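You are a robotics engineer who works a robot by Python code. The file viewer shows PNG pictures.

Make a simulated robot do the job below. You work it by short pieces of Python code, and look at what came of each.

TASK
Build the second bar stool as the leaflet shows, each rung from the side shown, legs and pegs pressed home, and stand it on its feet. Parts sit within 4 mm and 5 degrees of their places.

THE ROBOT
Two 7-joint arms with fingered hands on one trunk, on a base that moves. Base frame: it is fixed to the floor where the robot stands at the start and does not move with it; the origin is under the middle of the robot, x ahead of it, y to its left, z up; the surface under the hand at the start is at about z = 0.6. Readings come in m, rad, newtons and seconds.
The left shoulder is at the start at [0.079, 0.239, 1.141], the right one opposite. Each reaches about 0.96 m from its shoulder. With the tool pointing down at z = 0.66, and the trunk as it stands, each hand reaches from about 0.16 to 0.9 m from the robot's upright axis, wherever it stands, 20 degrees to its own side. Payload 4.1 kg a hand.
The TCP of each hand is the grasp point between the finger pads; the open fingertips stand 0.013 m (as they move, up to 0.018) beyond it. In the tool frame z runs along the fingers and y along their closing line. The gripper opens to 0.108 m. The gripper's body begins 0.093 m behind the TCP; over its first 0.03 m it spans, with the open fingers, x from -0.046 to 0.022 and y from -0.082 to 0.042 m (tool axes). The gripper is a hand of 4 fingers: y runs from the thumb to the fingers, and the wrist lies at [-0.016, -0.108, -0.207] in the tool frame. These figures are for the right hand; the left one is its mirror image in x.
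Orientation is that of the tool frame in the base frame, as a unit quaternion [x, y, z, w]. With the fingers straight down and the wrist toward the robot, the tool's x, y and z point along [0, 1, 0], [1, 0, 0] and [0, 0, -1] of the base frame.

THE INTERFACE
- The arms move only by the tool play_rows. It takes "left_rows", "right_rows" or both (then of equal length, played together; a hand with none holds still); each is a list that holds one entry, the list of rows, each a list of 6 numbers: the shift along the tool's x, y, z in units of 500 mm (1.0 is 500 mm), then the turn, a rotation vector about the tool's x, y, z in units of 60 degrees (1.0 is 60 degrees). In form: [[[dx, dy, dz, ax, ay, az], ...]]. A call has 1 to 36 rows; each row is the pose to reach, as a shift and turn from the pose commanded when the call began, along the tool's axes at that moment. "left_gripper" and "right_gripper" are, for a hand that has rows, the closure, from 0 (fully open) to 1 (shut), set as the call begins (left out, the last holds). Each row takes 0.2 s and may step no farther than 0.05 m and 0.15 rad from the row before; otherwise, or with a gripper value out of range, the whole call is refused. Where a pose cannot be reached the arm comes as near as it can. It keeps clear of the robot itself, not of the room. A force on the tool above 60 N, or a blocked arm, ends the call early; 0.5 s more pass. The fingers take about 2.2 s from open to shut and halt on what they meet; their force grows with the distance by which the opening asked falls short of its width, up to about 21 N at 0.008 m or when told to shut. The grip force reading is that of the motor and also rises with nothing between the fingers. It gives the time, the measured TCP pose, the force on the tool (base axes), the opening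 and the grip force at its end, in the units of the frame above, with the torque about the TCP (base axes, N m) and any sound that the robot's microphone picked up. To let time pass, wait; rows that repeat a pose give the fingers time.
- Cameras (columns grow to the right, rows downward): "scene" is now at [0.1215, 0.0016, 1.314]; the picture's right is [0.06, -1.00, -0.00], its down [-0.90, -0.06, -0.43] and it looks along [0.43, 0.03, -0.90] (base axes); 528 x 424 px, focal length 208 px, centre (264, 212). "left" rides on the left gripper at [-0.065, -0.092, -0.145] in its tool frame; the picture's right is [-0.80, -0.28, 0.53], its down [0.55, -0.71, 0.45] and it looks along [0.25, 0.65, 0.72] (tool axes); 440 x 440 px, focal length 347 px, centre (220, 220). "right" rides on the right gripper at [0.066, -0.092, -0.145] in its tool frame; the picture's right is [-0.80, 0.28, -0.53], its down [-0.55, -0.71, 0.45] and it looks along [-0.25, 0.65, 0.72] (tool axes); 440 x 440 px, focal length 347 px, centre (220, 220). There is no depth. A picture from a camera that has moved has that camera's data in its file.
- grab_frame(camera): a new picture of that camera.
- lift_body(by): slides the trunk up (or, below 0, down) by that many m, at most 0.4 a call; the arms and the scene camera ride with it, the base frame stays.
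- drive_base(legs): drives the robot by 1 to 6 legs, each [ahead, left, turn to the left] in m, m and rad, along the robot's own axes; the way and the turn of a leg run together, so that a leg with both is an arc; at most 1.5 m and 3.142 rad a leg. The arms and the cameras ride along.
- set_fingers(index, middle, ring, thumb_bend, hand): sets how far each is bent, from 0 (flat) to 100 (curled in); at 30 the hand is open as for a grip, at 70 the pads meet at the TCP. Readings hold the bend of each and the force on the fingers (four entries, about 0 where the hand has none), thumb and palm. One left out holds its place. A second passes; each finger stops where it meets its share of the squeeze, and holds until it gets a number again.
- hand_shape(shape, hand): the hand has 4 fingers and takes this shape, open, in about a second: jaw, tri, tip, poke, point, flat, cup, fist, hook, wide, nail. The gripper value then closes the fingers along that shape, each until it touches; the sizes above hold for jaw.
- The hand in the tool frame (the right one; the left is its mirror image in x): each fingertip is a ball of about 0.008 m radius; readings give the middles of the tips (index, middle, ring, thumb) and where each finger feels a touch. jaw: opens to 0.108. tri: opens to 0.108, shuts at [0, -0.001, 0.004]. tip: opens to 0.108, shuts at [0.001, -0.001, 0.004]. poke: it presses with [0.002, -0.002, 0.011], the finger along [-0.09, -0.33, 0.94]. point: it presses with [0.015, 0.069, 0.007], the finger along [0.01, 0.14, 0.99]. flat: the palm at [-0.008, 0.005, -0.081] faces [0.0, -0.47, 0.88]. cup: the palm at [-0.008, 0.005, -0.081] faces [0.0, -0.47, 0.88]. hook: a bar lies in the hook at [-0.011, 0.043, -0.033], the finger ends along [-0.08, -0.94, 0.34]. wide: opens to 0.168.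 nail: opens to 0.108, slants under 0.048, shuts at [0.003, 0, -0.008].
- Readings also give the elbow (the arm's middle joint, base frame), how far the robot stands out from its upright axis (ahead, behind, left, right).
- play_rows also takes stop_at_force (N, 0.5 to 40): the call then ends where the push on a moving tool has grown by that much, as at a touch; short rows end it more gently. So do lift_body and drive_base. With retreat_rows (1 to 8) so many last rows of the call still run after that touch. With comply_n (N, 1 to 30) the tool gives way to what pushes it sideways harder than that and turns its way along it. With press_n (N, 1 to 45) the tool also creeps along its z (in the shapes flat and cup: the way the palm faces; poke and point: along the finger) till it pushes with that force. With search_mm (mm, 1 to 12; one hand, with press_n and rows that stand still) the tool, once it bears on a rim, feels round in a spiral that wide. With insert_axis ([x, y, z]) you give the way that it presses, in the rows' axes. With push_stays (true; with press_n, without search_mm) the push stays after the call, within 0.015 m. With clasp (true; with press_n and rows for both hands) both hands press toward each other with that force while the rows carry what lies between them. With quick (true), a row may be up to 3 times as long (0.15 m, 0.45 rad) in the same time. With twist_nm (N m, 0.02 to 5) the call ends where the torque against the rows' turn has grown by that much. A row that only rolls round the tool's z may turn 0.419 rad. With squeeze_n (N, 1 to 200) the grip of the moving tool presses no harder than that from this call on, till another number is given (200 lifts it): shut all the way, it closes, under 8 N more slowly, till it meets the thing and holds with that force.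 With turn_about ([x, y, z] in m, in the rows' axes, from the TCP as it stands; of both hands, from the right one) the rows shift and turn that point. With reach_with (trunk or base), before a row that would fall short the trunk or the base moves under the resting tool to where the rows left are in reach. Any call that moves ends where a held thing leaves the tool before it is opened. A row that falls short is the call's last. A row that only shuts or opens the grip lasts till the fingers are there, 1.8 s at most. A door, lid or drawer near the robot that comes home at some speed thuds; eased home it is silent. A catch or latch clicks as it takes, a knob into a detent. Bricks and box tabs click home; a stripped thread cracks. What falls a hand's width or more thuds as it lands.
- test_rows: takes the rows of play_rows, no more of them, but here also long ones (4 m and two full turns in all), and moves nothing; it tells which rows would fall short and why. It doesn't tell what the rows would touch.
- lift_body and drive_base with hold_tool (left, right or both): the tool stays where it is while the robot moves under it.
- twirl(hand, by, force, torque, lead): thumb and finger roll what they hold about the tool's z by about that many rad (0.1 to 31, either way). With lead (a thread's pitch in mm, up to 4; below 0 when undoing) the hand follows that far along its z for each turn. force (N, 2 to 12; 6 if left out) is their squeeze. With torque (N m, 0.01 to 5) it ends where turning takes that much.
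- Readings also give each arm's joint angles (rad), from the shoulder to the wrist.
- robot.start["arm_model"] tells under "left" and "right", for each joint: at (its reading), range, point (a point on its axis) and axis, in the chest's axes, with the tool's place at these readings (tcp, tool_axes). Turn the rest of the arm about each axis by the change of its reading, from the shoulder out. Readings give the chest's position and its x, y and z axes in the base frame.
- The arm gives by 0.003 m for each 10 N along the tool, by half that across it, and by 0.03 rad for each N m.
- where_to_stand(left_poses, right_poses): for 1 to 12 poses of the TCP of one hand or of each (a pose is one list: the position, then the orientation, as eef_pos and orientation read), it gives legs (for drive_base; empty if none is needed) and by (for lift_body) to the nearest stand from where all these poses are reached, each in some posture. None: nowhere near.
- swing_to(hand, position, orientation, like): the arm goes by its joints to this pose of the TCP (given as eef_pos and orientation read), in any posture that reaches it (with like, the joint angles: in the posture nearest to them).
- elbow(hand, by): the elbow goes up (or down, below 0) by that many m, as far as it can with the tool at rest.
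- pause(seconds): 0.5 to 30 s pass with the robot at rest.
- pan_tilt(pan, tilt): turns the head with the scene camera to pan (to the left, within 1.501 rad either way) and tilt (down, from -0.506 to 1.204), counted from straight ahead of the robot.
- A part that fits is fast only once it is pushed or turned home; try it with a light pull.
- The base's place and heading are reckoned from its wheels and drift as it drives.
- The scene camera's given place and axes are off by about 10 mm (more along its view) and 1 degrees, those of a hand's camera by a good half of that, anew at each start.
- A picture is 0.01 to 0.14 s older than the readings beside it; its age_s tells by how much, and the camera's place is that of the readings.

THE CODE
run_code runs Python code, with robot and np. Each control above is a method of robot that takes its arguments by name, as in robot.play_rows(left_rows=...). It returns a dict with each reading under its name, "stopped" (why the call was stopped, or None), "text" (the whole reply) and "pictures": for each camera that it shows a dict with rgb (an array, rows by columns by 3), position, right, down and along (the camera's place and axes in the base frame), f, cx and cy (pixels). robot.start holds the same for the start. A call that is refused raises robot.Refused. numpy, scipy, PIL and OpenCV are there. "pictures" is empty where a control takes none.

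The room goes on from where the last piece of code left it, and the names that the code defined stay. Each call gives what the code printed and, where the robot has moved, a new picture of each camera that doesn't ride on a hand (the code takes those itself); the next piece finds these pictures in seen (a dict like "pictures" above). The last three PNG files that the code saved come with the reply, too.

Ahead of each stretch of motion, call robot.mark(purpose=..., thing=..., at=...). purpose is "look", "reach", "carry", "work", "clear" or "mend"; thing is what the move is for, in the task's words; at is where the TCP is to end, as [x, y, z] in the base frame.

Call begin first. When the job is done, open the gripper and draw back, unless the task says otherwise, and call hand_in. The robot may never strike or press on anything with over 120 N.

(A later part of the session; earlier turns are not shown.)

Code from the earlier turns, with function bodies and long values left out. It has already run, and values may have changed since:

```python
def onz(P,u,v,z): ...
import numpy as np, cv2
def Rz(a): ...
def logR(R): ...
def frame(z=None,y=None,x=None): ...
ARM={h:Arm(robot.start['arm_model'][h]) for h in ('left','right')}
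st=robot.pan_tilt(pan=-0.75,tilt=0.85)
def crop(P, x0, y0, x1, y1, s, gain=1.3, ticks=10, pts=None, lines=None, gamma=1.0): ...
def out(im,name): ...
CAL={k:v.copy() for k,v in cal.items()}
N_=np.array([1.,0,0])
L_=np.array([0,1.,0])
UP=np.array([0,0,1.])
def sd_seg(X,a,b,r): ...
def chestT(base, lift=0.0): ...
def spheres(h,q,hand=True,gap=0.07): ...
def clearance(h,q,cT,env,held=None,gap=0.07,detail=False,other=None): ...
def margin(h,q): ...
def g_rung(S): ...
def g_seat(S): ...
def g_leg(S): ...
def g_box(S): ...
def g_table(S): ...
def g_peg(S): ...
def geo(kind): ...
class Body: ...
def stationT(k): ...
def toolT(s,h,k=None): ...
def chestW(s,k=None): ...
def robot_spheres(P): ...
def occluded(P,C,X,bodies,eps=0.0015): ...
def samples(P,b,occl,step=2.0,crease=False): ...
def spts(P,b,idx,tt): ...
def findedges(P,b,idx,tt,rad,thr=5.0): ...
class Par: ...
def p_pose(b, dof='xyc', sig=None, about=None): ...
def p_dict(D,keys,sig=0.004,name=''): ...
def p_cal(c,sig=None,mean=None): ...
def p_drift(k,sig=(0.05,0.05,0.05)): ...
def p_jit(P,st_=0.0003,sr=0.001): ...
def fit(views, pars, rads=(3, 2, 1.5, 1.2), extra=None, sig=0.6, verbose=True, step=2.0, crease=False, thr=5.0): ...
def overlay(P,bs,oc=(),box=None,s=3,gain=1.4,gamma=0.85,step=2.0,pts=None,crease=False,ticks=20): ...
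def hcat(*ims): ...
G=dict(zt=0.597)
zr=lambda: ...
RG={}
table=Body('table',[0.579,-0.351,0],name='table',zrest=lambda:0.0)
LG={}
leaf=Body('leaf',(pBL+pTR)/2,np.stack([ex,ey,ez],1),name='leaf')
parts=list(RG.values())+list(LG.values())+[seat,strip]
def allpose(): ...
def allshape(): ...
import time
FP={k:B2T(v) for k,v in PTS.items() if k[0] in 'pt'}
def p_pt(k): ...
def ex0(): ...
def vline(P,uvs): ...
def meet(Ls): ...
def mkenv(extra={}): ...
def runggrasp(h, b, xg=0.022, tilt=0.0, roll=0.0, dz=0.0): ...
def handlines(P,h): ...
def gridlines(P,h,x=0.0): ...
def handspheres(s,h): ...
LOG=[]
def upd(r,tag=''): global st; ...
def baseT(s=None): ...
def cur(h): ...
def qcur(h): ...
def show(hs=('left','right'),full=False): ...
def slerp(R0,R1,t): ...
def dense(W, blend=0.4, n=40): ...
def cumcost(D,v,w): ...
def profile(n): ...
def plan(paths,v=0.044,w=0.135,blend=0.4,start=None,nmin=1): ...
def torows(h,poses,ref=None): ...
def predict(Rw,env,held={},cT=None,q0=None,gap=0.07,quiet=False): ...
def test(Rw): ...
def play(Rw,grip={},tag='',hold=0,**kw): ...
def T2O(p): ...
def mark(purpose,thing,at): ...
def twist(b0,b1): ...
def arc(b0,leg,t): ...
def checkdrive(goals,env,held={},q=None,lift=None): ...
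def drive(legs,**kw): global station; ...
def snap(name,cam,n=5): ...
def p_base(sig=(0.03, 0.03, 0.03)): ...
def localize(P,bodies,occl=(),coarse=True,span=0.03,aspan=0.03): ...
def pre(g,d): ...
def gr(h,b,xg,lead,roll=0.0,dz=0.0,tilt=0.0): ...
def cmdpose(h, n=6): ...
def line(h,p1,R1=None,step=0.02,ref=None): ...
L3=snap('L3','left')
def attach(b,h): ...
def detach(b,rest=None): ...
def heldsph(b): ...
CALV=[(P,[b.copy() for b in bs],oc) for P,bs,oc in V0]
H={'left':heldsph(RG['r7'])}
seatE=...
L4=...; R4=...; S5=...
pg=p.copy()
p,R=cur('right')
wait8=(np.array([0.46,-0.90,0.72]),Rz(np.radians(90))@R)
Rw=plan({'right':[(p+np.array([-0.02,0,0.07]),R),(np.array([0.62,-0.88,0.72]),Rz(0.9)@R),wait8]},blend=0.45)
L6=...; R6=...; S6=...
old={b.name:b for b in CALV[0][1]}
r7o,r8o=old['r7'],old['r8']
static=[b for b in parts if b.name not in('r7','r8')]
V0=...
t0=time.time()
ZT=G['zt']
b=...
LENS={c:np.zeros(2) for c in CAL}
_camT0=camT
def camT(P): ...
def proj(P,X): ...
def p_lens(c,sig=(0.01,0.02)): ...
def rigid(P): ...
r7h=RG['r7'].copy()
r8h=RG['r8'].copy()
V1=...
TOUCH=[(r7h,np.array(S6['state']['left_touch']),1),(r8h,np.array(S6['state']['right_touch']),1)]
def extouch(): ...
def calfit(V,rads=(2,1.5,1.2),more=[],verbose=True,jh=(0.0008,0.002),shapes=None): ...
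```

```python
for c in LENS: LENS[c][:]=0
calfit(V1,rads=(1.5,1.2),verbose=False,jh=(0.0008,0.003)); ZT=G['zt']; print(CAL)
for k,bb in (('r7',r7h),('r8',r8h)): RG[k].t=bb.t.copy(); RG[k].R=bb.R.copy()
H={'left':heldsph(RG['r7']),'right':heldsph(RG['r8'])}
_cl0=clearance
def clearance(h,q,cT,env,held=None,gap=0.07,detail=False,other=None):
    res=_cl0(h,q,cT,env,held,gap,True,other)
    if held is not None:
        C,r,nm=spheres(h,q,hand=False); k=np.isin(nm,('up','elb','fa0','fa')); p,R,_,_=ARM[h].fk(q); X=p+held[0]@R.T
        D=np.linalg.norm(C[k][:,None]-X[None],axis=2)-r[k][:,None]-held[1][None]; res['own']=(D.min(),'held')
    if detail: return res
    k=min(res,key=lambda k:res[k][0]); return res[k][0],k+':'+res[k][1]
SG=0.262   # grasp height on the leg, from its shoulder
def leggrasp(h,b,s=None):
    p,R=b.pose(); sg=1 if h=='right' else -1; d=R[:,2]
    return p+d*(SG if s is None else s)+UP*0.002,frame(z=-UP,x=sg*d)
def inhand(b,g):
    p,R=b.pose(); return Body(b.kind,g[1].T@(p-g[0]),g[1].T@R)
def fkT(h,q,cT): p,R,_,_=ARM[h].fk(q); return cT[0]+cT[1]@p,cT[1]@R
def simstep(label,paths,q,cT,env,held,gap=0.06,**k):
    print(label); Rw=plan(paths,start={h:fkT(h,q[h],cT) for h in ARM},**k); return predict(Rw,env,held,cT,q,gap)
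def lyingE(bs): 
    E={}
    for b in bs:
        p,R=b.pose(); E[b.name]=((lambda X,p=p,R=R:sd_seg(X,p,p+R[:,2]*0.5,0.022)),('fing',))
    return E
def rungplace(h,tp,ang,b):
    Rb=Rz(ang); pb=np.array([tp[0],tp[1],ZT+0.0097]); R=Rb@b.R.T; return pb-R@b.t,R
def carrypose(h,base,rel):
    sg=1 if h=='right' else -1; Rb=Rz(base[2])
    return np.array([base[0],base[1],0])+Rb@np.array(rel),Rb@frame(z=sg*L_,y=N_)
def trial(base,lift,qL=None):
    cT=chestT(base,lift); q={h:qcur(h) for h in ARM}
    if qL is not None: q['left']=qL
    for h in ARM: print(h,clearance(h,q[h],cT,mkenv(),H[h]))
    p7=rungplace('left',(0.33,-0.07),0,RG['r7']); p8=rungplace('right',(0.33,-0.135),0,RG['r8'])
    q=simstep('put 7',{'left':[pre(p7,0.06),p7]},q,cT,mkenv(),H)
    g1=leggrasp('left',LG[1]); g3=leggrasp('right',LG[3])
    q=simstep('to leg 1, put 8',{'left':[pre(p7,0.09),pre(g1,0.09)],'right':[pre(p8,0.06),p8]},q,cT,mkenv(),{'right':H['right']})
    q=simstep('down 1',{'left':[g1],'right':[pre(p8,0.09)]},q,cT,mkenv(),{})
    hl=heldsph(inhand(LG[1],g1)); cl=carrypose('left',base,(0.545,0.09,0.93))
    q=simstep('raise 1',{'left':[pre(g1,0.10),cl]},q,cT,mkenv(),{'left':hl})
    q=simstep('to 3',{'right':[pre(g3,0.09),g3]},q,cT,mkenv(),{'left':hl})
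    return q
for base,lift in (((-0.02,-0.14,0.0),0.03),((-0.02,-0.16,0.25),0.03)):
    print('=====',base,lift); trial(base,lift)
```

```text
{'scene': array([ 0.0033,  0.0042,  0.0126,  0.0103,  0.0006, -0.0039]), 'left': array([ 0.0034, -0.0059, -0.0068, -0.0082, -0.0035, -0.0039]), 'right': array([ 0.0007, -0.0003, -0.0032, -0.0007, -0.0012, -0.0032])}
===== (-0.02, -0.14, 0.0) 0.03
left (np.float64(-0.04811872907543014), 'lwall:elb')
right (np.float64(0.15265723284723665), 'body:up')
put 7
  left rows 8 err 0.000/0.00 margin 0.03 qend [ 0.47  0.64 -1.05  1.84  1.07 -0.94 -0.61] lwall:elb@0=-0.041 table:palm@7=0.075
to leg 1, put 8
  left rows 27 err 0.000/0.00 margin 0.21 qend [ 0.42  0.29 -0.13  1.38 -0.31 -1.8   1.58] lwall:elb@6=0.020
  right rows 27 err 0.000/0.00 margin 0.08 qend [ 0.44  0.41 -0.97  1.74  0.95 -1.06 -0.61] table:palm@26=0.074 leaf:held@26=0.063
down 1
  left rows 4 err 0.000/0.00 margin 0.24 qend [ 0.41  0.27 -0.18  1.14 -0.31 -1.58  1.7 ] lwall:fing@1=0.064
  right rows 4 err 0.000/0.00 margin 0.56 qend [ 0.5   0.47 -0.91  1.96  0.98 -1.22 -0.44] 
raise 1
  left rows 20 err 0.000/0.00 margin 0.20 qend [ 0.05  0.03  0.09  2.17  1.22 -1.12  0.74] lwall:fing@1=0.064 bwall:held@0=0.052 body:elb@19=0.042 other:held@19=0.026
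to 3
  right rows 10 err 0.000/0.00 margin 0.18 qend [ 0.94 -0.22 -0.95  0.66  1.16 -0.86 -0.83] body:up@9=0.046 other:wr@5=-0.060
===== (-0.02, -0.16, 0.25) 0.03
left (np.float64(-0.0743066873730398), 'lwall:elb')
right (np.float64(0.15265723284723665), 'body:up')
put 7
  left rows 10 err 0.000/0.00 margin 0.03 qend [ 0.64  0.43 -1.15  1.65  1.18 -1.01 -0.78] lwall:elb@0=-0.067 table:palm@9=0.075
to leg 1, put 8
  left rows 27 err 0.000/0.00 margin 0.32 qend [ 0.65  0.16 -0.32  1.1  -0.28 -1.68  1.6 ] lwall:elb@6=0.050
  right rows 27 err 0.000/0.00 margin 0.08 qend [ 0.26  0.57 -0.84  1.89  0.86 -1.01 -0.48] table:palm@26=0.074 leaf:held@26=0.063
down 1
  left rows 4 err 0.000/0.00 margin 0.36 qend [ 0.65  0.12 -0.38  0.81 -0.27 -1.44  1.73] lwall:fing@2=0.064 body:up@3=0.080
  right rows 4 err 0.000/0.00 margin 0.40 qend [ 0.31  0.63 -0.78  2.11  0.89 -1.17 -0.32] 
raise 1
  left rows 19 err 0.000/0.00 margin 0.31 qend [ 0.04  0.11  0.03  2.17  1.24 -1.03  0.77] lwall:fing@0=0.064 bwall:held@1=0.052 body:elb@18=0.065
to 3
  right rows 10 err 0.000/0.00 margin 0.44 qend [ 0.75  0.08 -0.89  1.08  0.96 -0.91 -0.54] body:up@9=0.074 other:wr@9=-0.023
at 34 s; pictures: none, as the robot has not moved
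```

```python
def swivel(h,q,dz,steps=30):
    # elbow down or up by dz with the tool at rest
    A=ARM[h]; p,R,P,_=A.fk(q); z0=P[3][2]; q=q.copy()
    for i in range(200):
        _,_,J,pts=A.jac(q); n=np.linalg.svd(J)[2][-1]; z=pts[3][2]
        dzdn=(A.fk(q+n*1e-3)[2][3][2]-z)/1e-3; e=z0+dz-z
        if abs(e)<0.002 or abs(dzdn)<0.01: break
        q2,_,_=A.ik(p,R,q+n*np.clip(e/dzdn,-0.05,0.05),margin=0.01)
        if margin(h,q2)<0.03 and margin(h,q2)<margin(h,q): break
        q=q2
    return q
lift=0.03; cTn=chestT(baseT(),lift)
qh={h:ARM[h].ik(cTn[1].T@(cur(h)[0]-cTn[0]),cTn[1].T@cur(h)[1],qcur(h),margin=0.01)[0] for h in ARM}
for h in ARM: print(h,qh[h].round(2),ARM[h].fk(qh[h])[2][3])
for dz in (-0.05,-0.1,-0.15,-0.2):
    q=swivel('left',qh['left'],dz); print(dz,q.round(2),ARM['left'].fk(q)[2][3])
qh['left']=swivel('left',qh['left'],-0.13)
def lag(Rw1,Rw2,k,start):
    # Rw2 starts k rows after Rw1
    (h1,a),(h2,b)=list(Rw1.items())[0],list(Rw2.items())[0]; b=[start[h2]]*k+list(b); n=max(len(a),len(b))
    return {h1:list(a)+[a[-1]]*(n-len(a)),h2:b+[b[-1]]*(n-len(b))}
def trial(base,lift):
    cT=chestT(base,lift); q=dict(qh)
    for h in ARM: print(h,clearance(h,q[h],cT,mkenv(),H[h]))
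    p7=rungplace('left',(0.33,-0.07),0,RG['r7']); p8=rungplace('right',(0.33,-0.135),0,RG['r8'])
    q=simstep('put 7',{'left':[pre(p7,0.06),p7]},q,cT,mkenv(),H)
    g1=leggrasp('left',LG[1]); g3=leggrasp('right',LG[3])
    q=simstep('to leg 1, put 8',{'left':[pre(p7,0.09),pre(g1,0.07)],'right':[pre(p8,0.06),p8]},q,cT,mkenv(),{'right':H['right']})
    q=simstep('to 3',{'right':[pre(p8,0.09),pre(g3,0.07)]},q,cT,mkenv(),{})
    q=simstep('down',{'left':[g1],'right':[g3]},q,cT,mkenv(),{})
    hh={'left':heldsph(inhand(LG[1],g1)),'right':heldsph(inhand(LG[3],g3))}
    cl=carrypose('left',base,(0.52,0.10,0.96)); cr=carrypose('right',base,(0.62,-0.12,0.96))
    S={h:fkT(h,q[h],cT) for h in ARM}; E=mkenv(); E['table']=(E['table'][0],('fing',)); E.update(lyingE([LG[2],LG[4]]))
    Rw=lag(plan({'right':[(g3[0]+[-0.03,0,0.13],g3[1]),cr]},start=S),plan({'left':[(g1[0]+[-0.02,-0.02,0.13],g1[1]),cl]},start=S),4,S)
    print('raise'); q=predict(Rw,E,hh,cT,q)
    return q
for base,lift in (((-0.02,-0.14,0.15),0.03),((0.0,-0.12,0.25),0.03)):
    print('=====',base,lift); trial(base,lift)
```

```text
left [ 0.36  0.94 -0.91  2.28  1.11 -1.03 -0.46] [ 0.2078  0.527  -0.2183]
right [ 0.22  0.9  -0.64  2.21  1.22 -1.17 -0.66] [ 0.1681 -0.5214 -0.2378]
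-0.05 [ 0.23  0.8  -0.71  2.27  1.1  -1.22 -0.55] [ 0.1742  0.4982 -0.2664]
-0.1 [ 0.11  0.61 -0.52  2.26  1.05 -1.45 -0.66] [ 0.1396  0.4458 -0.3177]
-0.15 [ 0.02  0.3  -0.29  2.24  0.92 -1.77 -0.84] [ 0.108   0.3457 -0.3676]
-0.2 [ 0.    0.07 -0.15  2.22  0.78 -1.97 -1.01] [ 0.1011  0.2639 -0.3821]
===== (-0.02, -0.14, 0.15) 0.03
left (np.float64(0.07964812109771535), 'lwall:elb')
right (np.float64(0.09748282125028675), 'leaf:held')
put 7
  left rows 7 err 0.000/0.00 margin 0.30 qend [ 0.3   0.2  -0.66  1.68  0.87 -1.41 -0.96] table:palm@6=0.075
to leg 1, put 8
  left rows 27 err 0.000/0.00 margin 0.27 qend [ 0.59 -0.08  0.22  1.1  -0.77 -1.52  1.37] lwall:fing@26=0.064 body:elb@17=0.017 other:fing@2=0.070
  right rows 27 err 0.000/0.00 margin 0.31 qend [ 0.3   0.51 -0.85  1.85  0.9  -1.06 -0.57] table:palm@26=0.074 leaf:held@26=0.063 other:fing@2=0.070
to 3
  right rows 10 err 0.000/0.00 margin 0.47 qend [ 0.8   0.07 -0.87  1.23  0.94 -1.07 -0.48] body:up@9=0.073 other:palm@9=-0.018
down
  left rows 4 err 0.000/0.00 margin 0.33 qend [ 0.58 -0.06  0.2   0.89 -0.76 -1.36  1.52] lwall:fing@1=0.064 body:up@0=0.056 other:wr@3=-0.020
  right rows 4 err 0.000/0.00 margin 0.40 qend [ 0.79 -0.   -0.9   1.    0.99 -0.92 -0.64] body:up@3=0.066 other:palm@3=-0.020
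raise
  right rows 24 err 0.000/0.00 margin 0.42 qend [ 0.23  0.23  0.06  1.99  1.32 -0.98  0.81] bwall:held@0=0.047 table:held@0=0.010 leaf:held@11=-0.030 leg2:held@0=0.044 leg4:held@0=0.021 body:up@0=0.068 other:fing@2=-0.052
  left rows 24 err 0.000/0.00 margin 0.01 qend [ 0.21 -0.39  0.51  2.29  1.09 -1.66  0.64] lwall:fing@0=0.061 bwall:held@0=0.052 table:held@0=-0.006 leg2:held@17=0.001 leg4:held@22=0.030 body:elb@23=-0.022 other:wr@2=-0.052
===== (0.0, -0.12, 0.25) 0.03
left (np.float64(0.054908573406021614), 'lwall:elb')
right (np.float64(0.0907735704762061), 'leaf:held')
put 7
  left rows 8 err 0.000/0.00 margin 0.29 qend [ 0.33  0.12 -0.76  1.65  0.84 -1.4  -0.95] lwall:elb@0=0.062 table:palm@7=0.075 body:up@7=0.073 other:fing@5=0.022
to leg 1, put 8
  left rows 27 err 0.000/0.00 margin 0.19 qend [ 0.59 -0.17  0.14  1.08 -0.81 -1.52  1.39] lwall:fing@26=0.064 body:elb@17=-0.006 other:fing@2=0.011
  right rows 27 err 0.000/0.00 margin 0.31 qend [ 0.16  0.63 -0.78  1.97  0.87 -1.03 -0.53] table:palm@26=0.074 leaf:held@26=0.063 other:fing@2=0.011
to 3
  right rows 10 err 0.000/0.00 margin 0.36 qend [ 0.66  0.22 -0.83  1.48  0.87 -1.12 -0.38] other:palm@9=-0.019
down
  left rows 4 err 0.000/0.00 margin 0.23 qend [ 0.59 -0.15  0.12  0.87 -0.8  -1.37  1.54] lwall:fing@1=0.064 body:up@0=0.046 other:wr@2=-0.020
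  right rows 4 err 0.000/0.00 margin 0.57 qend [ 0.63  0.17 -0.86  1.29  0.88 -0.98 -0.5 ] other:palm@2=-0.020
raise
  right rows 23 err 0.000/0.00 margin 0.52 qend [ 0.23  0.23  0.06  1.99  1.32 -0.98  0.81] bwall:held@0=0.047 table:held@0=0.011 leaf:held@13=-0.024 leg2:held@0=0.044 leg4:held@0=0.021 other:fing@2=-0.054
  left rows 23 err 0.000/0.00 margin 0.01 qend [ 0.21 -0.39  0.51  2.29  1.09 -1.66  0.64] lwall:fing@0=0.061 bwall:held@0=0.052 table:held@0=-0.006 leg2:held@18=0.003 leg4:held@22=0.065 body:elb@22=-0.022 other:wr@2=-0.054
at 34 s; pictures: none, as the robot has not moved
```

```python
def lims(h,q):
    A=ARM[h]; return np.maximum(0,0.45-(q-A.lim[:,0]))-np.maximum(0,0.45-(A.lim[:,1]-q))
_pred0=predict
def ikstep(h,p,R,q,k=0.35):
    q,e,a=ARM[h].ik(p,R,q,iters=30,margin=0.0)
    g=lims(h,q); g[3]=0
    if np.abs(g).max()>0 and e<1e-3:
        n=np.linalg.svd(ARM[h].jac(q)[2])[2][-1]; q,e,a=ARM[h].ik(p,R,q+n*np.clip((n@g)*k*2,-0.1,0.1),iters=30,margin=0.0)
    return q,e,a
def predict(Rw,env,held={},cT=None,q0=None,gap=0.07,quiet=False,ret=False):
    cT=chestW(st) if cT is None else cT; Qs={}; W={}
    for h in ARM:
        q=qcur(h) if q0 is None or h not in q0 else q0[h]; Qs[h]=[]
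        for p,R in Rw.get(h,[]):
            q,e,a=ikstep(h,cT[1].T@(p-cT[0]),cT[1].T@R,q); Qs[h].append((q,e,a))
        if not Qs[h]: Qs[h]=[(q,0,0)]
    for h in Rw:
        o='left' if h=='right' else 'right'; worst={}
        for i,(q,e,a) in enumerate(Qs[h]):
            qo=Qs[o][min(i,len(Qs[o])-1)][0]; C,r,_=spheres(o,qo,gap=gap)
            if o in held:
                p,R,_,_=ARM[o].fk(qo); C=np.vstack([C,p+held[o][0]@R.T]); r=np.r_[r,held[o][1]]
            for k,(d,nm) in clearance(h,q,cT,env,held.get(h),gap,True,(C,r)).items():
                if k not in worst or d<worst[k][0]: worst[k]=(d,nm,i)
        W[h]=dict(worst=worst,err=max(x[1] for x in Qs[h]),margin=min(margin(h,x[0]) for x in Qs[h]),Q=np.array([x[0] for x in Qs[h]]))
        if not quiet: print(' ',h,'rows',len(Qs[h]),'err %.3f/%.2f'%(W[h]['err'],max(x[2] for x in Qs[h])),'margin %.2f'%W[h]['margin'],'qend',Qs[h][-1][0].round(2),
              ' '.join('%s:%s@%d=%.3f'%(k,v[1],v[2],v[0]) for k,v in worst.items() if v[0]<0.06))
    qe={h:Qs[h][-1][0] for h in Qs}
    return (qe,W) if ret else qe
# check the model against the moves made so far
a=LOG[2][2]; b_=LOG[3][2]; cT=chestW(a,1)
Rw=plan({'left':[toolT(b_,'left',1)]},start={'left':toolT(a,'left',1)}); predict(Rw,{},cT=cT,q0={h:np.array(a[h+'_joint angles']) for h in ARM}); print(b_['left_joint angles'])
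def trial(base,lift,dz=-0.13):
    cTn=chestT(baseT(),lift)
    q={h:ARM[h].ik(cTn[1].T@(cur(h)[0]-cTn[0]),cTn[1].T@cur(h)[1],qcur(h),margin=0.01)[0] for h in ARM}; q['left']=swivel('left',q['left'],dz)
    checkdrive([base],mkenv(),H,q,lift)
    cT=chestT(base,lift)
    p7=rungplace('left',(0.33,-0.07),0,RG['r7']); p8=rungplace('right',(0.33,-0.135),0,RG['r8'])
    q=simstep('put 7',{'left':[pre(p7,0.06),p7]},q,cT,mkenv(),H)
    g1=leggrasp('left',LG[1]); g2=leggrasp('right',LG[2])
    print('to leg 1, put 8'); S={h:fkT(h,q[h],cT) for h in ARM}
    q=predict(lag(plan({'left':[pre(p7,0.09),pre(g1,0.07)]},start=S),plan({'right':[pre(p8,0.06),p8]},start=S),14,S),mkenv(),{'right':H['right']},cT,q)
    q=simstep('down 1',{'left':[g1]},q,cT,mkenv(),{})
    hh={'left':heldsph(inhand(LG[1],g1))}
    E=mkenv(); E['table']=(E['table'][0],('fing',)); E.update(lyingE([LG[3],LG[4]]))
    up1=(np.array([0.64,0.29,0.99]),frame(z=N_,y=L_))
    q=simstep('raise 1',{'left':[(g1[0]+[-0.01,0,0.10],g1[1]),up1],'right':[pre(p8,0.10),(np.array([0.5,-0.05,0.72]),g2[1])]},q,cT,E,hh)
    q=simstep('to 2',{'right':[pre(g2,0.07),g2]},q,cT,E,hh)
    hh['right']=heldsph(inhand(LG[2],g2))
    cl=carrypose('left',base,(0.55,0.08,0.96)); cr=carrypose('right',base,(0.55,-0.2,0.96))
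    S={h:fkT(h,q[h],cT) for h in ARM}
    Rw=lag(plan({'right':[(g2[0]+[-0.01,0,0.09],g2[1]),(np.array([0.52,0.04,0.76]),slerp(g2[1],cr[1],0.12)),(np.array([0.47,-0.03,0.89]),slerp(g2[1],cr[1],0.55)),cr]},start=S),plan({'left':[cl]},start=S),14,S)
    print('raise'); q=predict(Rw,E,hh,cT,q)
    return q
for base,lift in (((0.02,-0.10,0.25),0.0),((0.0,-0.10,0.3),0.0)):
    print('=====',base,lift); trial(base,lift)
```

```text
left rows 8 err 0.000/0.00 margin 0.05 qend [ 0.87 -0.08 -0.53  1.13 -0.02 -1.37  0.79] body:up@0=0.049
[0.962, 0.131, -0.873, 1.234, 0.265, -1.374, 1.054]
===== (0.02, -0.1, 0.25) 0.0
legs [[0.057, 0.602, 0.249]] left/lwall:elb@1.0=0.009 left/leaf:held@0.1=0.031 right/leaf:held@0.6=-0.009 base/tleg:@0.0=0.069 base/edge:@0.4=0.029
put 7
  left rows 9 err 0.000/0.00 margin 0.21 qend [ 0.35  0.17 -0.86  1.78  0.85 -1.4  -0.8 ] lwall:elb@0=0.012 other:fing@6=0.015
to leg 1, put 8
  left rows 27 err 0.000/0.00 margin 0.27 qend [ 0.52 -0.07 -0.13  1.28 -0.62 -1.74  1.45] body:elb@16=0.023 other:fing@2=0.006
  right rows 27 err 0.000/0.00 margin 0.24 qend [ 0.11  0.7  -0.77  2.11  0.86 -1.06 -0.47] other:fing@2=0.006
down 1
  left rows 4 err 0.000/0.00 margin 0.30 qend [ 0.5  -0.05 -0.18  1.12 -0.57 -1.6   1.58] body:up@0=0.055
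raise 1
  left rows 16 err 0.000/0.00 margin 0.22 qend [ 0.28  0.02 -0.23  1.87 -0.95 -0.9   2.41] bwall:held@0=0.054 table:held@0=0.011 body:up@5=0.053
  right rows 16 err 0.000/0.00 margin 0.21 qend [ 0.38  0.59 -0.74  2.15  0.87 -1.28 -0.2 ] 
to 2
  right rows 9 err 0.000/0.00 margin 0.40 qend [ 0.68  0.05 -0.93  1.29  0.76 -0.99 -0.29] other:wr@6=-0.041
raise
  right rows 26 err 0.000/0.00 margin 0.20 qend [ 0.08  0.38  0.22  2.18  1.51 -1.04  0.87] table:held@0=0.011 leaf:held@8=-0.007 leg3:held@0=0.044 leg4:held@6=0.047 other:wr@1=-0.045
  left rows 26 err 0.000/0.00 margin 0.34 qend [ 0.3   0.9  -0.74  2.13  0.16 -0.08  2.26] lwall:elb@25=-0.094 leg3:held@25=0.034 body:elb@0=0.059 other:wr@1=-0.045
===== (0.0, -0.1, 0.3) 0.0
legs [[0.052, 0.604, 0.299]] left/lwall:elb@1.0=0.008 left/leaf:held@0.1=0.032 right/leaf:held@0.6=-0.001 base/tleg:@0.0=0.069 base/edge:@0.3=0.033
put 7
  left rows 9 err 0.000/0.00 margin 0.22 qend [ 0.42  0.12 -0.87  1.67  0.88 -1.39 -0.84] lwall:elb@0=0.010 other:fing@6=-0.011
to leg 1, put 8
  left rows 27 err 0.000/0.00 margin 0.29 qend [ 0.61 -0.07 -0.21  1.14 -0.54 -1.72  1.52] body:elb@15=0.031 other:palm@0=-0.010
  right rows 27 err 0.000/0.00 margin 0.25 qend [ 0.1   0.73 -0.72  2.1   0.9  -1.03 -0.48] other:fing@0=-0.010
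down 1
  left rows 4 err 0.000/0.00 margin 0.32 qend [ 0.6  -0.05 -0.27  0.97 -0.49 -1.57  1.65] body:up@0=0.058
raise 1
  left rows 16 err 0.000/0.00 margin 0.23 qend [ 0.35  0.03 -0.29  1.77 -0.97 -0.91  2.48] bwall:held@0=0.054 table:held@0=0.011 body:up@5=0.057
  right rows 16 err 0.000/0.00 margin 0.22 qend [ 0.37  0.64 -0.7   2.14  0.91 -1.25 -0.21] 
to 2
  right rows 9 err 0.000/0.00 margin 0.41 qend [ 0.69  0.1  -0.9   1.28  0.79 -0.98 -0.31] other:wr@6=-0.040
raise
  right rows 26 err 0.000/0.00 margin 0.24 qend [ 0.08  0.41  0.19  2.18  1.52 -1.01  0.87] table:held@0=0.011 leaf:held@8=-0.005 leg3:held@0=0.044 leg4:held@6=0.046 other:wr@1=-0.044
  left rows 26 err 0.000/0.00 margin 0.37 qend [ 0.3   0.9  -0.75  2.12  0.11 -0.07  2.3 ] lwall:elb@25=-0.098 leg3:held@25=0.043 other:wr@1=-0.044
at 34 s; pictures: none, as the robot has not moved
```

```python
def leggrasp2(b,y,s=None):
    p,R=b.pose(); d=R[:,2]; Q=frame(z=-UP,x=d)
    if Q[:,1]@y<0: Q=frame(z=-UP,x=-d)
    return p+d*(SG if s is None else s)+UP*0.002,Q
def trial(base,lift,dz=-0.14,vias=[]):
    cTn=chestT(baseT(),lift)
    q={h:ARM[h].ik(cTn[1].T@(cur(h)[0]-cTn[0]),cTn[1].T@cur(h)[1],qcur(h),margin=0.01)[0] for h in ARM}; q['left']=swivel('left',q['left'],dz); print(q['left'].round(2))
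    checkdrive(vias+[base],mkenv(),H,q,lift)
    cT=chestT(base,lift)
    p7=rungplace('left',(0.33,-0.07),0,RG['r7']); p8=rungplace('right',(0.33,-0.135),0,RG['r8'])
    q=simstep('put 7',{'left':[pre(p7,0.06),p7]},q,cT,mkenv(),H)
    g1=leggrasp2(LG[1],L_); g4=leggrasp2(LG[4],L_,SG-0.02)
    print('to leg 1, put 8'); S={h:fkT(h,q[h],cT) for h in ARM}
    mid=(np.array([0.56,0.15,0.72]),frame(z=-UP,y=N_))
    q=predict(lag(plan({'left':[pre(p7,0.07),mid,pre(g1,0.07)]},start=S),plan({'right':[pre(p8,0.06),p8]},start=S),14,S),mkenv(),{'right':H['right']},cT,q)
    q=simstep('to 4',{'right':[pre(p8,0.09),pre(g4,0.07)]},q,cT,mkenv(),{})
    q=simstep('down',{'left':[g1],'right':[g4]},q,cT,mkenv(),{})
    hh={'left':heldsph(inhand(LG[1],g1)),'right':heldsph(inhand(LG[4],g4))}
    E=mkenv(); E['table']=(E['table'][0],('fing',)); E.update(lyingE([LG[3],LG[2]]))
    up1=(np.array([0.58,0.26,0.97]),frame(z=N_,y=L_)); up4=(np.array([0.55,-0.08,0.95]),frame(z=N_,y=L_))
    q=simstep('raise',{'left':[(g1[0]+[-0.01,0,0.10],g1[1]),up1],'right':[(g4[0]+[-0.01,0,0.10],g4[1]),up4]},q,cT,E,hh)
    return q,hh
for base,lift in (((-0.04,-0.14,0.0),0.02),((-0.04,-0.16,0.12),0.02)):
    print('=====',base,lift); qA,hA=trial(base,lift)
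```

```text
===== (-0.04, -0.14, 0.0) 0.02
[ 0.05  0.41 -0.35  2.27  0.98 -1.69 -0.76]
legs [[-0.079, 0.562, -0.001]] left/leaf:held@0.1=0.041 right/leaf:held@0.7=0.068 base/tleg:@0.0=0.069 base/edge:@0.0=0.040
put 7
  left rows 6 err 0.000/0.00 margin 0.29 qend [ 0.24  0.28 -0.54  1.77  0.88 -1.42 -0.92] 
to leg 1, put 8
  left rows 27 err 0.000/0.00 margin 0.42 qend [ 0.53  0.04  0.27  1.2  -0.69 -1.59  1.36] 
  right rows 27 err 0.000/0.00 margin 0.29 qend [ 0.46  0.39 -0.92  1.7   0.98 -1.1  -0.64] 
to 4
  right rows 9 err 0.000/0.00 margin 0.43 qend [ 0.89  0.03 -0.87  1.11  1.07 -1.07 -0.62] other:palm@8=0.037
down
  left rows 4 err 0.000/0.00 margin 0.45 qend [ 0.51  0.05  0.25  1.01 -0.68 -1.43  1.49] other:wr@1=0.036
  right rows 4 err 0.000/0.00 margin 0.35 qend [ 0.9  -0.05 -0.92  0.84  1.16 -0.93 -0.81] other:palm@1=0.036
raise
  left rows 16 err 0.000/0.00 margin 0.35 qend [ 0.09 -0.05  0.11  1.98 -0.96 -0.71  2.33] bwall:held@0=0.054 table:held@0=0.011 leg2:held@11=0.046 body:elb@14=0.019 other:wr@0=0.036
  right rows 16 err 0.000/0.00 margin 0.39 qend [ 0.5   0.39 -1.07  2.   -0.65 -0.74 -0.37] bwall:held@0=0.047 table:held@0=0.010 leaf:held@0=0.053 leg3:held@0=0.017 other:palm@0=0.036
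===== (-0.04, -0.16, 0.12) 0.02
[ 0.05  0.41 -0.35  2.27  0.98 -1.69 -0.76]
legs [[-0.046, 0.547, 0.119]] left/leaf:held@0.1=0.039 right/leaf:held@0.6=0.047 base/tleg:@0.0=0.069 base/edge:@0.0=0.040
put 7
  left rows 7 err 0.000/0.00 margin 0.28 qend [ 0.32  0.24 -0.61  1.68  0.92 -1.42 -0.97] 
to leg 1, put 8
  left rows 27 err 0.000/0.00 margin 0.41 qend [ 0.61  0.04  0.14  1.06 -0.64 -1.55  1.41] 
  right rows 27 err 0.000/0.00 margin 0.29 qend [ 0.39  0.46 -0.88  1.78  0.93 -1.08 -0.56] 
to 4
  right rows 9 err 0.000/0.00 margin 0.54 qend [ 0.82  0.14 -0.83  1.23  1.01 -1.08 -0.53] other:palm@8=0.036
down
  left rows 4 err 0.000/0.00 margin 0.44 qend [ 0.61  0.05  0.12  0.85 -0.63 -1.39  1.55] other:wr@0=0.036
  right rows 4 err 0.000/0.00 margin 0.46 qend [ 0.81  0.06 -0.86  1.    1.06 -0.95 -0.69] other:palm@0=0.036
raise
  left rows 16 err 0.000/0.00 margin 0.36 qend [ 0.16 -0.04  0.03  1.89 -0.95 -0.69  2.35] bwall:held@0=0.054 table:held@0=0.011 leg2:held@11=0.046 body:elb@14=0.028 other:wr@1=0.036
  right rows 16 err 0.000/0.00 margin 0.45 qend [ 0.45  0.44 -1.04  2.05 -0.7  -0.81 -0.35] bwall:held@0=0.047 table:held@0=0.010 leaf:held@0=0.053 leg3:held@0=0.017 other:palm@1=0.036
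at 34 s; pictures: none, as the robot has not moved
```

```python
p7=rungplace('left',(0.33,-0.07),0,RG['r7']); p8=rungplace('right',(0.33,-0.135),0,RG['r8'])
mark('carry','two rungs to the free front of the table',p7[0])
upd(robot.lift_body(by=0.13,hold_tool='both')); show()
print(st['left_elbow'],ARM['left'].fk(qcur('left'))[2][3])
z_now=ARM['left'].fk(qcur('left'))[2][3][2]
upd(robot.elbow(hand='left',by=float(-0.352-z_now))); show(); print(ARM['left'].fk(qcur('left'))[2][3])
legs=checkdrive([(-0.04,-0.16,0.0)],mkenv(),H); checkdrive([(-0.04,-0.12,0.0)],mkenv(),H)
```

```text
t=36.5 stopped=None base [ 0.039 -0.702  0.001] chest z 1.156 | left_touch: [[-0.0097, 0.0064, 0.0038], [0.0093, 0.007, 0.0039], [0.0279, 0.0065, 0.0001], [0.0012, -0.0129, 0.0027]] | right_touch: [[0.0082, 0.0073, 0.0042], [-0.0096, 0.007, 0.0043], [-0.0276, 0.0072, 0.0], [-0.0014, -0.0123, 0.0032]]
  left p [ 0.4373 -0.5603  0.7202] F [-0.4  0.3 -0.9] M [ 0.01 -0.    0.02] gap 0.0121 grip 20.7 ff [10.7, 6.3, 3.6, 0.0, 20.5, 0.0] q [ 0.37  0.96 -0.9   2.31  1.11 -1.03 -0.44]
  right p [ 0.459  -0.898   0.7179] F [-0.1 -0.4 -0.8] M [-0.01 -0.02  0.01] gap 0.0121 grip 21.2 ff [10.9, 7.2, 2.7, 0.1, 20.7, 0.0] q [ 0.23  0.92 -0.63  2.24  1.24 -1.18 -0.63]
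[0.3007, -0.0479, 0.9422] [ 0.208   0.5308 -0.213 ]
t=38.0 stopped=None base [ 0.039 -0.702  0.001] chest z 1.160 | left_touch: [[-0.0087, 0.007, 0.0039], [0.0097, 0.0062, 0.0038], [0.0267, 0.0058, 0.0001], [0.0012, -0.013, 0.003]] | right_touch: [[0.0087, 0.0079, 0.0041], [-0.0094, 0.0074, 0.0039], [-0.0273, 0.0067, -0.0004], [-0.001, -0.012, 0.0032]]
  left p [ 0.4373 -0.5592  0.7198] F [ 0.5 -1.  -0.5] M [0.02 0.02 0.01] gap 0.0124 grip 20.9 ff [11.0, 5.8, 3.1, 0.0, 19.9, 0.1] q [ 0.05  0.44 -0.37  2.28  1.   -1.65 -0.74]
  right p [ 0.4592 -0.8983  0.718 ] F [-0.7  1.2 -1.4] M [-0.01  0.03  0.02] gap 0.0119 grip 20.6 ff [10.7, 7.1, 2.7, 0.0, 20.5, 0.1] q [ 0.23  0.92 -0.64  2.23  1.23 -1.18 -0.64]
[ 0.1191  0.3937 -0.3491]
legs [[-0.079, 0.542, -0.001]] left/leaf:held@0.1=0.043 right/leaf:held@0.8=0.073 base/tleg:@0.0=0.069 base/edge:@0.0=0.040
legs [[-0.079, 0.582, -0.001]] left/lwall:elb@1.0=0.076 left/leaf:held@0.1=0.042 right/leaf:held@0.7=0.068 base/tleg:@0.0=0.069 base/edge:@0.0=0.040
at 38 s; pictures: scene
```

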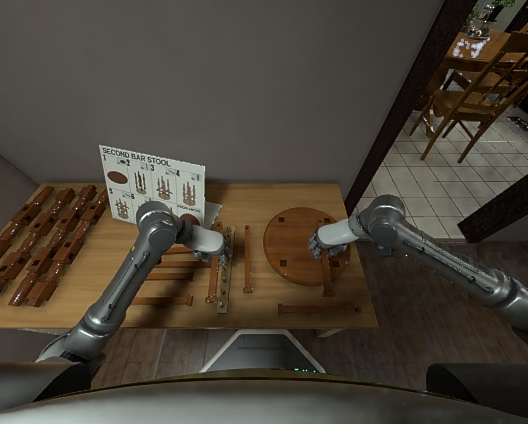

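```python
drive(legs); show()
S7=snap('S7','scene'); L7=snap('L7','left'); R7=snap('R7','right')
localize(S7,static,[leaf,RG['r7'],RG['r8']])
out(overlay(S7,parts+[table],[leaf],(60,100,500,360),3.5),'a.png')
out(hcat(overlay(L7,parts+[table],[leaf],None,1.8),overlay(R7,parts+[table],[leaf],None,1.8)),'b.png')
```

```text
t=41.8 stopped=None base [-0.044 -0.159  0.005] chest z 1.159 | left_touch: [[-0.0085, 0.0064, 0.0042], [0.0093, 0.0062, 0.0038], [0.0271, 0.005, 0.0], [0.0017, -0.0131, 0.0031]] | right_touch: [[0.0079, 0.0084, 0.0041], [-0.0085, 0.0065, 0.0044], [-0.0262, 0.007, 0.0006], [-0.001, -0.0122, 0.0033]]
  left p [ 0.3548 -0.0131  0.7204] F [ 0.3  0.5 -0.7] M [-0.02 -0.01  0.  ] gap 0.0124 grip 21.2 ff [11.5, 5.7, 3.1, 0.1, 20.3, 0.0] q [ 0.06  0.44 -0.37  2.28  0.99 -1.65 -0.74]
  right p [ 0.3782 -0.3509  0.7185] F [-0.3 -0.4 -0.7] M [ 0.   -0.01  0.05] gap 0.0119 grip 20.8 ff [10.6, 7.0, 2.7, 0.0, 20.3, 0.1] q [ 0.23  0.92 -0.64  2.24  1.23 -1.18 -0.64]
coarse [18.1339 -0.      0.003   0.    ]
S7 n=664 med=0.15
   base [-0.4  1.  -2.6] +- [0.2 0.3 0.5]
base now [-0.044  -0.1548  0.0024]
at 42 s; pictures: scene, a.png, b.png
```

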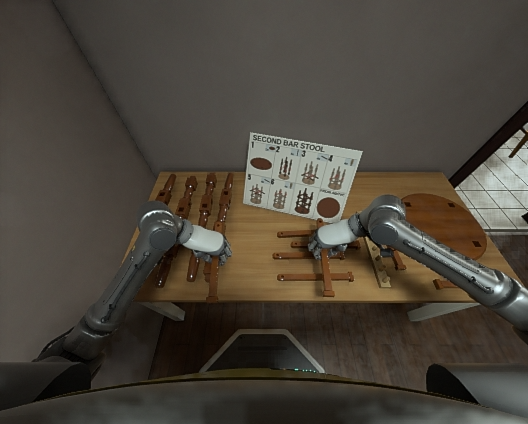

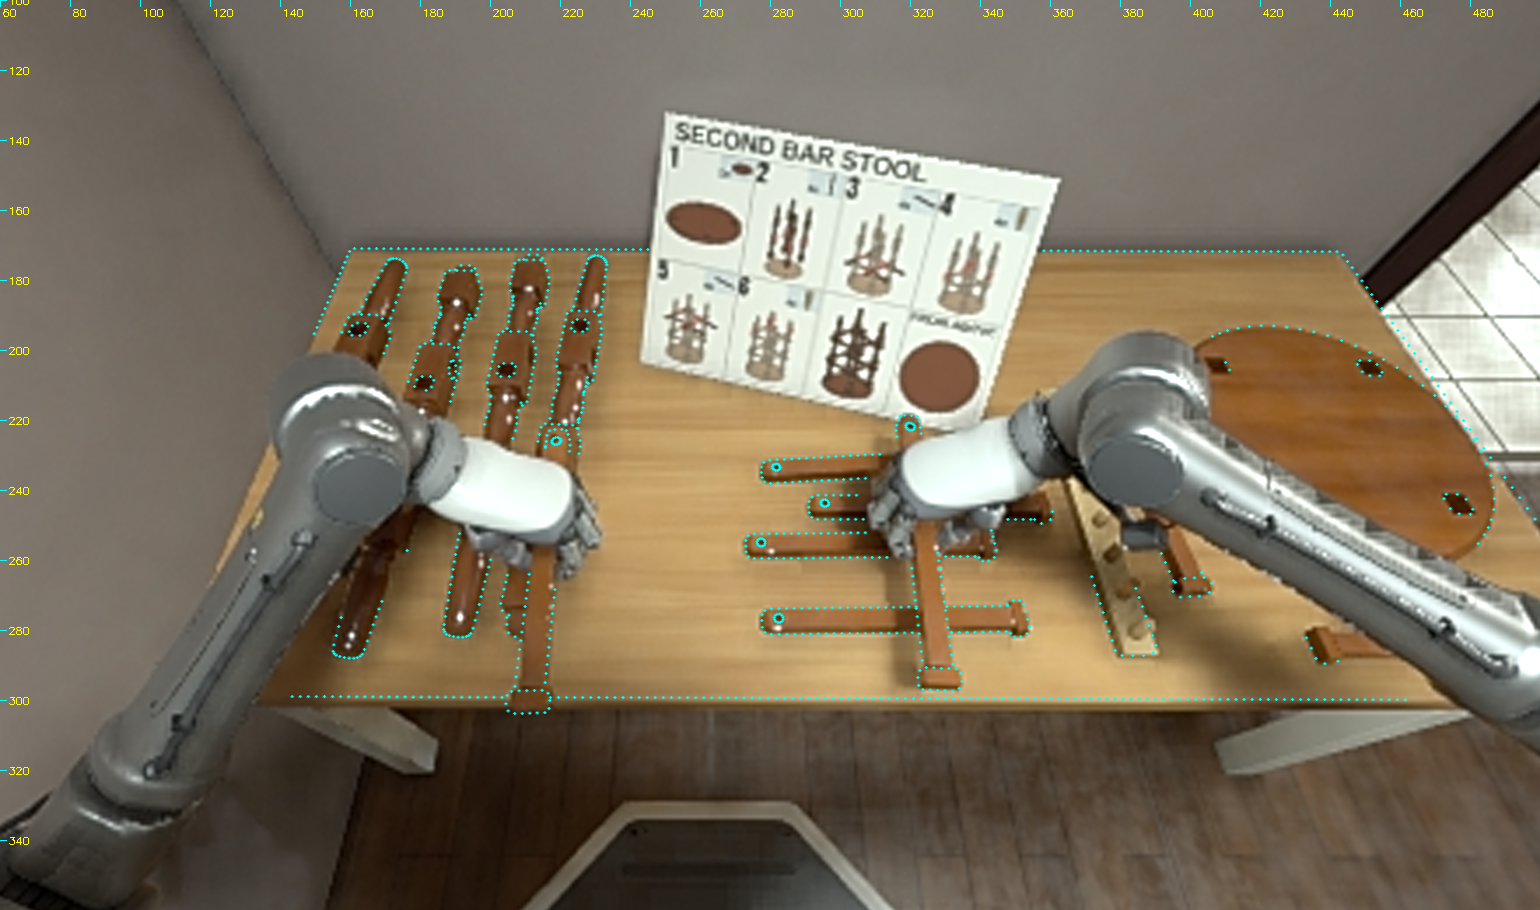

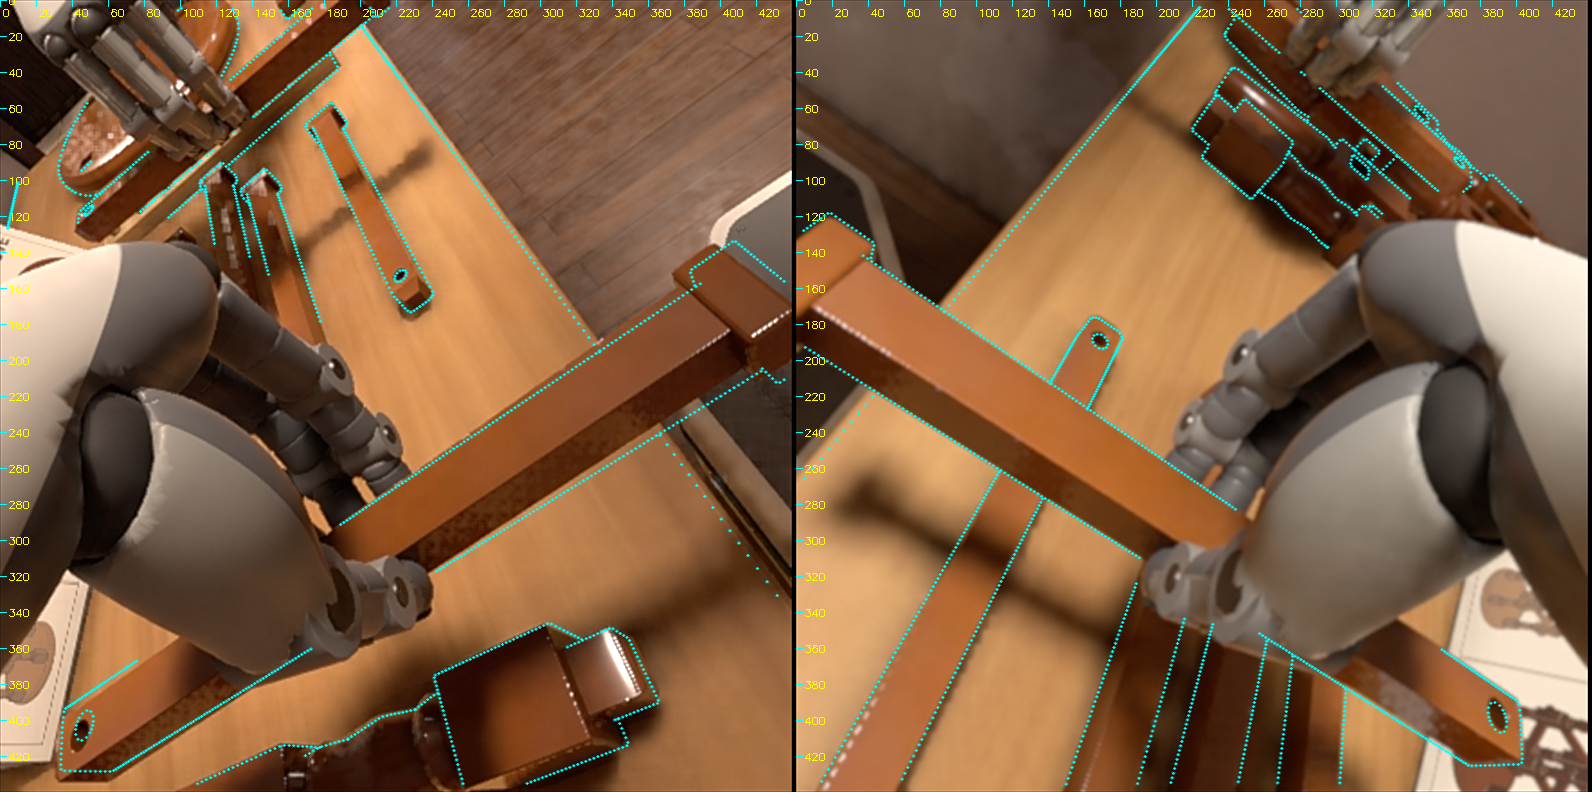

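```python
C=camT(S7); print('wall foot',onz(C,163.5,318,0),onz(C,153.5,355,0),'table leg',onz(C,184.5,320.5,0),onz(C,185,311,0))
for k,P in (('r7',L7),('r8',R7)): fit([(rigid(P),[RG[k]],[])],[p_pose(RG[k],'xyzabc',sig=[.003,.003,.003,.02,.03,.03],about=[0.11,0,0])],rads=(6,4,2,1.5))
H={'left':heldsph(RG['r7']),'right':heldsph(RG['r8'])}
out(hcat(crop(L7,230,325,380,440,6,1.6,gamma=0.8),overlay(L7,[LG[4]],[],(230,325,380,440),4,crease=True)),'a.png')
p7=rungplace('left',(0.33,-0.07),0,RG['r7']); print(p7)
Rw=plan({'left':[pre(p7,0.05),pre(p7,0.0005)]},v=0.035); predict(Rw,mkenv(),H,gap=0.03); test(Rw)
```

```text
wall foot [0.306  0.4214 0.    ] [0.1295 0.4236 0.    ] table leg [0.2934 0.2969 0.    ] [0.3436 0.3054 0.    ]
L7h n=360 med=0.14
   r7:xyzabc [  2.7   0.9   0.8  -5.8   4.1 -27.5] +- [0.1 0.1 0.2 6.4 2.  1.3]
R7h n=341 med=0.14
   r8:xyzabc [ -0.8   0.6   0.5 -30.1  -0.2  -6.6] +- [0.2 0.1 0.2 6.6 2.2 1.4]
(array([ 0.4378, -0.0724,  0.6141]), array([[ 0.9985, -0.0552, -0.0034],
       [-0.0552, -0.9984,  0.0108],
       [-0.004 , -0.0106, -0.9999]]))
  left rows 7 err 0.000/0.00 margin 0.27 qend [ 0.25  0.32 -0.54  1.77  0.93 -1.42 -0.94] 
  test: every row is in reach
at 42 s; pictures: scene, a.png
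```

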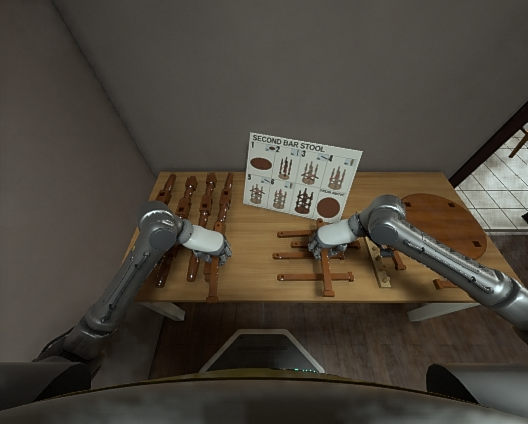

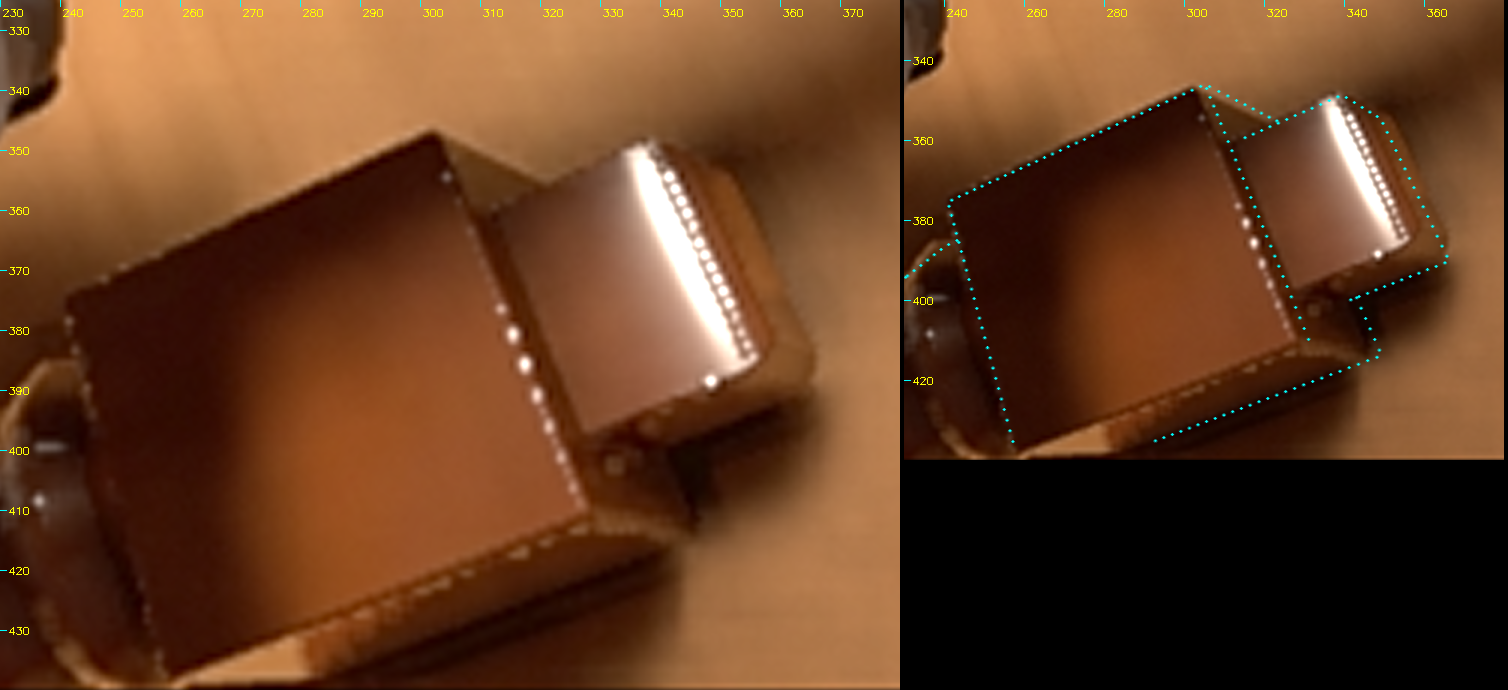

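```python
mark('carry','rung to the free front of the table',p7[0])
play(Rw,hold=1); show(['left']); print(cur('left')[0]-p7[0])
```

```text
t=43.9 stopped=None base [-0.044 -0.155  0.002] chest z 1.159 | left_touch: [[-0.0075, 0.0064, 0.0043], [0.01, 0.006, 0.0042], [0.0267, 0.0047, 0.0008], [0.0016, -0.0134, 0.0027]] | right_touch: [[0.0092, 0.0086, 0.0037], [-0.0088, 0.007, 0.0039], [-0.0276, 0.0071, -0.0009], [-0.001, -0.0116, 0.0035]] | left joints allow a turn about the tool's z of: [3.84, -1.222]
  left p [ 0.438  -0.0732  0.613 ] F [ 0.2  0.6 -1. ] M [-0.02 -0.   -0.01] gap 0.0125 grip 21.1 ff [11.1, 5.9, 3.0, 0.1, 20.0, 0.0] q [ 0.24  0.3  -0.52  1.78  0.92 -1.44 -0.96]
[ 0.0002 -0.0008 -0.0011]
at 44 s; pictures: scene
```

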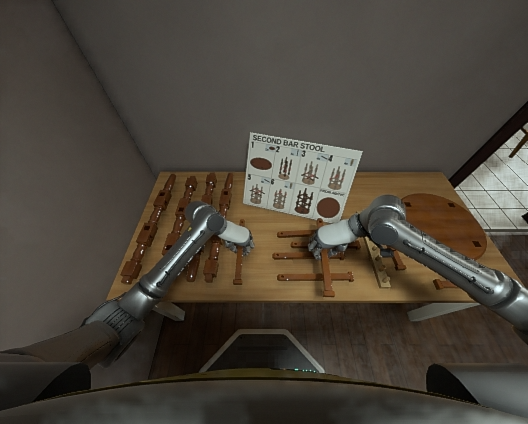

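```python
SG=0.248
def lay(b):
    detach(b); d=b.R[:,0]; b.R=Rz(np.arctan2(d[1],d[0])); b.zrest=zr
lay(RG['r7']); H.pop('left')
p8=rungplace('right',(0.33,-0.135),0,RG['r8'])
g1=leggrasp2(LG[1],L_); g4=leggrasp2(LG[4],L_)
p,R=cur('left'); S={h:cur(h) for h in ARM}
mid=(np.array([0.56,0.15,0.72]),frame(z=-UP,y=N_))
a=plan({'left':[(p+UP*0.075,R),mid,pre(g1,0.06)]}); a['left']=[S['left']]*3+a['left']
Rw=lag(a,plan({'right':[pre(p8,0.05),pre(p8,0.0005)]},v=0.035),13,S)
predict(Rw,mkenv(lyingE(LG.values())),H,gap=0.055)
if test(Rw):
    mark('reach','leg by the wall',g1[0])
    play(Rw,{'left':0.49}); show(); print(cur('right')[0]-p8[0],cur('left')[0]-pre(g1,0.06)[0])
    L8=snap('L8','left'); S8=snap('S8','scene')
    out(hcat(overlay(L8,parts,[leaf],None,2),overlay(S8,parts,[leaf],(110,140,330,320),3.5)),'a.png')
```

```text
left rows 30 err 0.000/0.00 margin 0.42 qend [ 0.5   0.05  0.28  1.22 -0.69 -1.56  1.34] 
  right rows 30 err 0.000/0.00 margin 0.29 qend [ 0.49  0.36 -0.94  1.69  0.95 -1.12 -0.59] 
  test: left hand would fall short: row 30 (row 30: the arm is stretched; short by 0.004 m and 2.635 rad; another posture of the arm reaches the last pose; with reach_with the robot looks for a place from which the rows are in reach)
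at 44 s; pictures: scene
```

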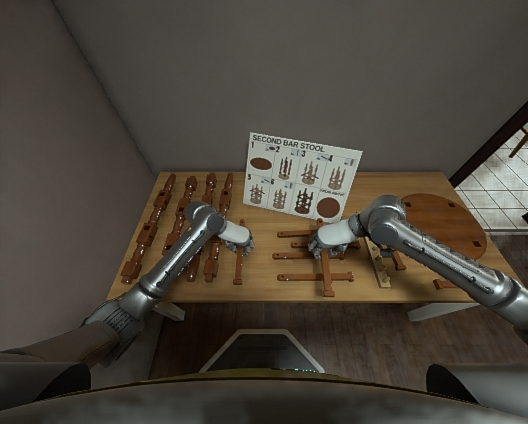

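```python
def torows(h,poses,ref=None):
    p0,R0=cur(h) if ref is None else ref; rows=[]; prev=np.zeros(3)
    for p,R in poses:
        v=logR(R0.T@R); n=np.linalg.norm(v)
        if n>1e-6:
            w=v*(1-2*np.pi/n)
            if np.linalg.norm(w-prev)<np.linalg.norm(v-prev): v=w
        prev=v; rows.append([float(x) for x in np.r_[R0.T@(p-p0)/0.5,v/np.radians(60)]])
    return rows
if test(Rw):
    mark('reach','leg by the wall',g1[0])
    play(Rw,{'left':0.49}); show(); print(cur('right')[0]-p8[0],cur('left')[0]-pre(g1,0.06)[0])
    L8=snap('L8','left'); S8=snap('S8','scene')
    out(hcat(overlay(L8,parts,[leaf],None,2),overlay(S8,parts,[leaf],(110,140,330,320),3.5)),'a.png')
```

```text
test: every row is in reach
t=52.0 stopped=None base [-0.044 -0.155  0.002] chest z 1.160 | right_touch: [[0.0089, 0.0074, 0.0037], [-0.0092, 0.0073, 0.004], [-0.027, 0.0061, -0.0005], [-0.0015, -0.0128, 0.0037]] | left joints allow a turn about the tool's z of: [3.491, -1.222] | right joints allow a turn about the tool's z of: [1.396, -3.142]
  left p [0.5841 0.2979 0.6819] F [-0.2  0.8  0.7] M [ 0.02 -0.01  0.01] gap 0.0548 grip 0.0 ff [0.0, 0.1, 0.0, 0.0, 0.0, 0.0] q [ 0.45  0.19  0.04  1.27 -0.46 -1.67  1.47]
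  right p [ 0.4443 -0.1333  0.6147] F [-0.5  0.6 -0.9] M [0.02 0.01 0.03] gap 0.0124 grip 20.7 ff [11.5, 5.5, 2.6, 0.1, 19.6, 0.0] q [ 0.49  0.36 -0.95  1.7   0.94 -1.13 -0.58]
[ 0.001  -0.0003  0.0013] [0.0016 0.0012 0.0014]
at 52 s; pictures: scene, a.png
```

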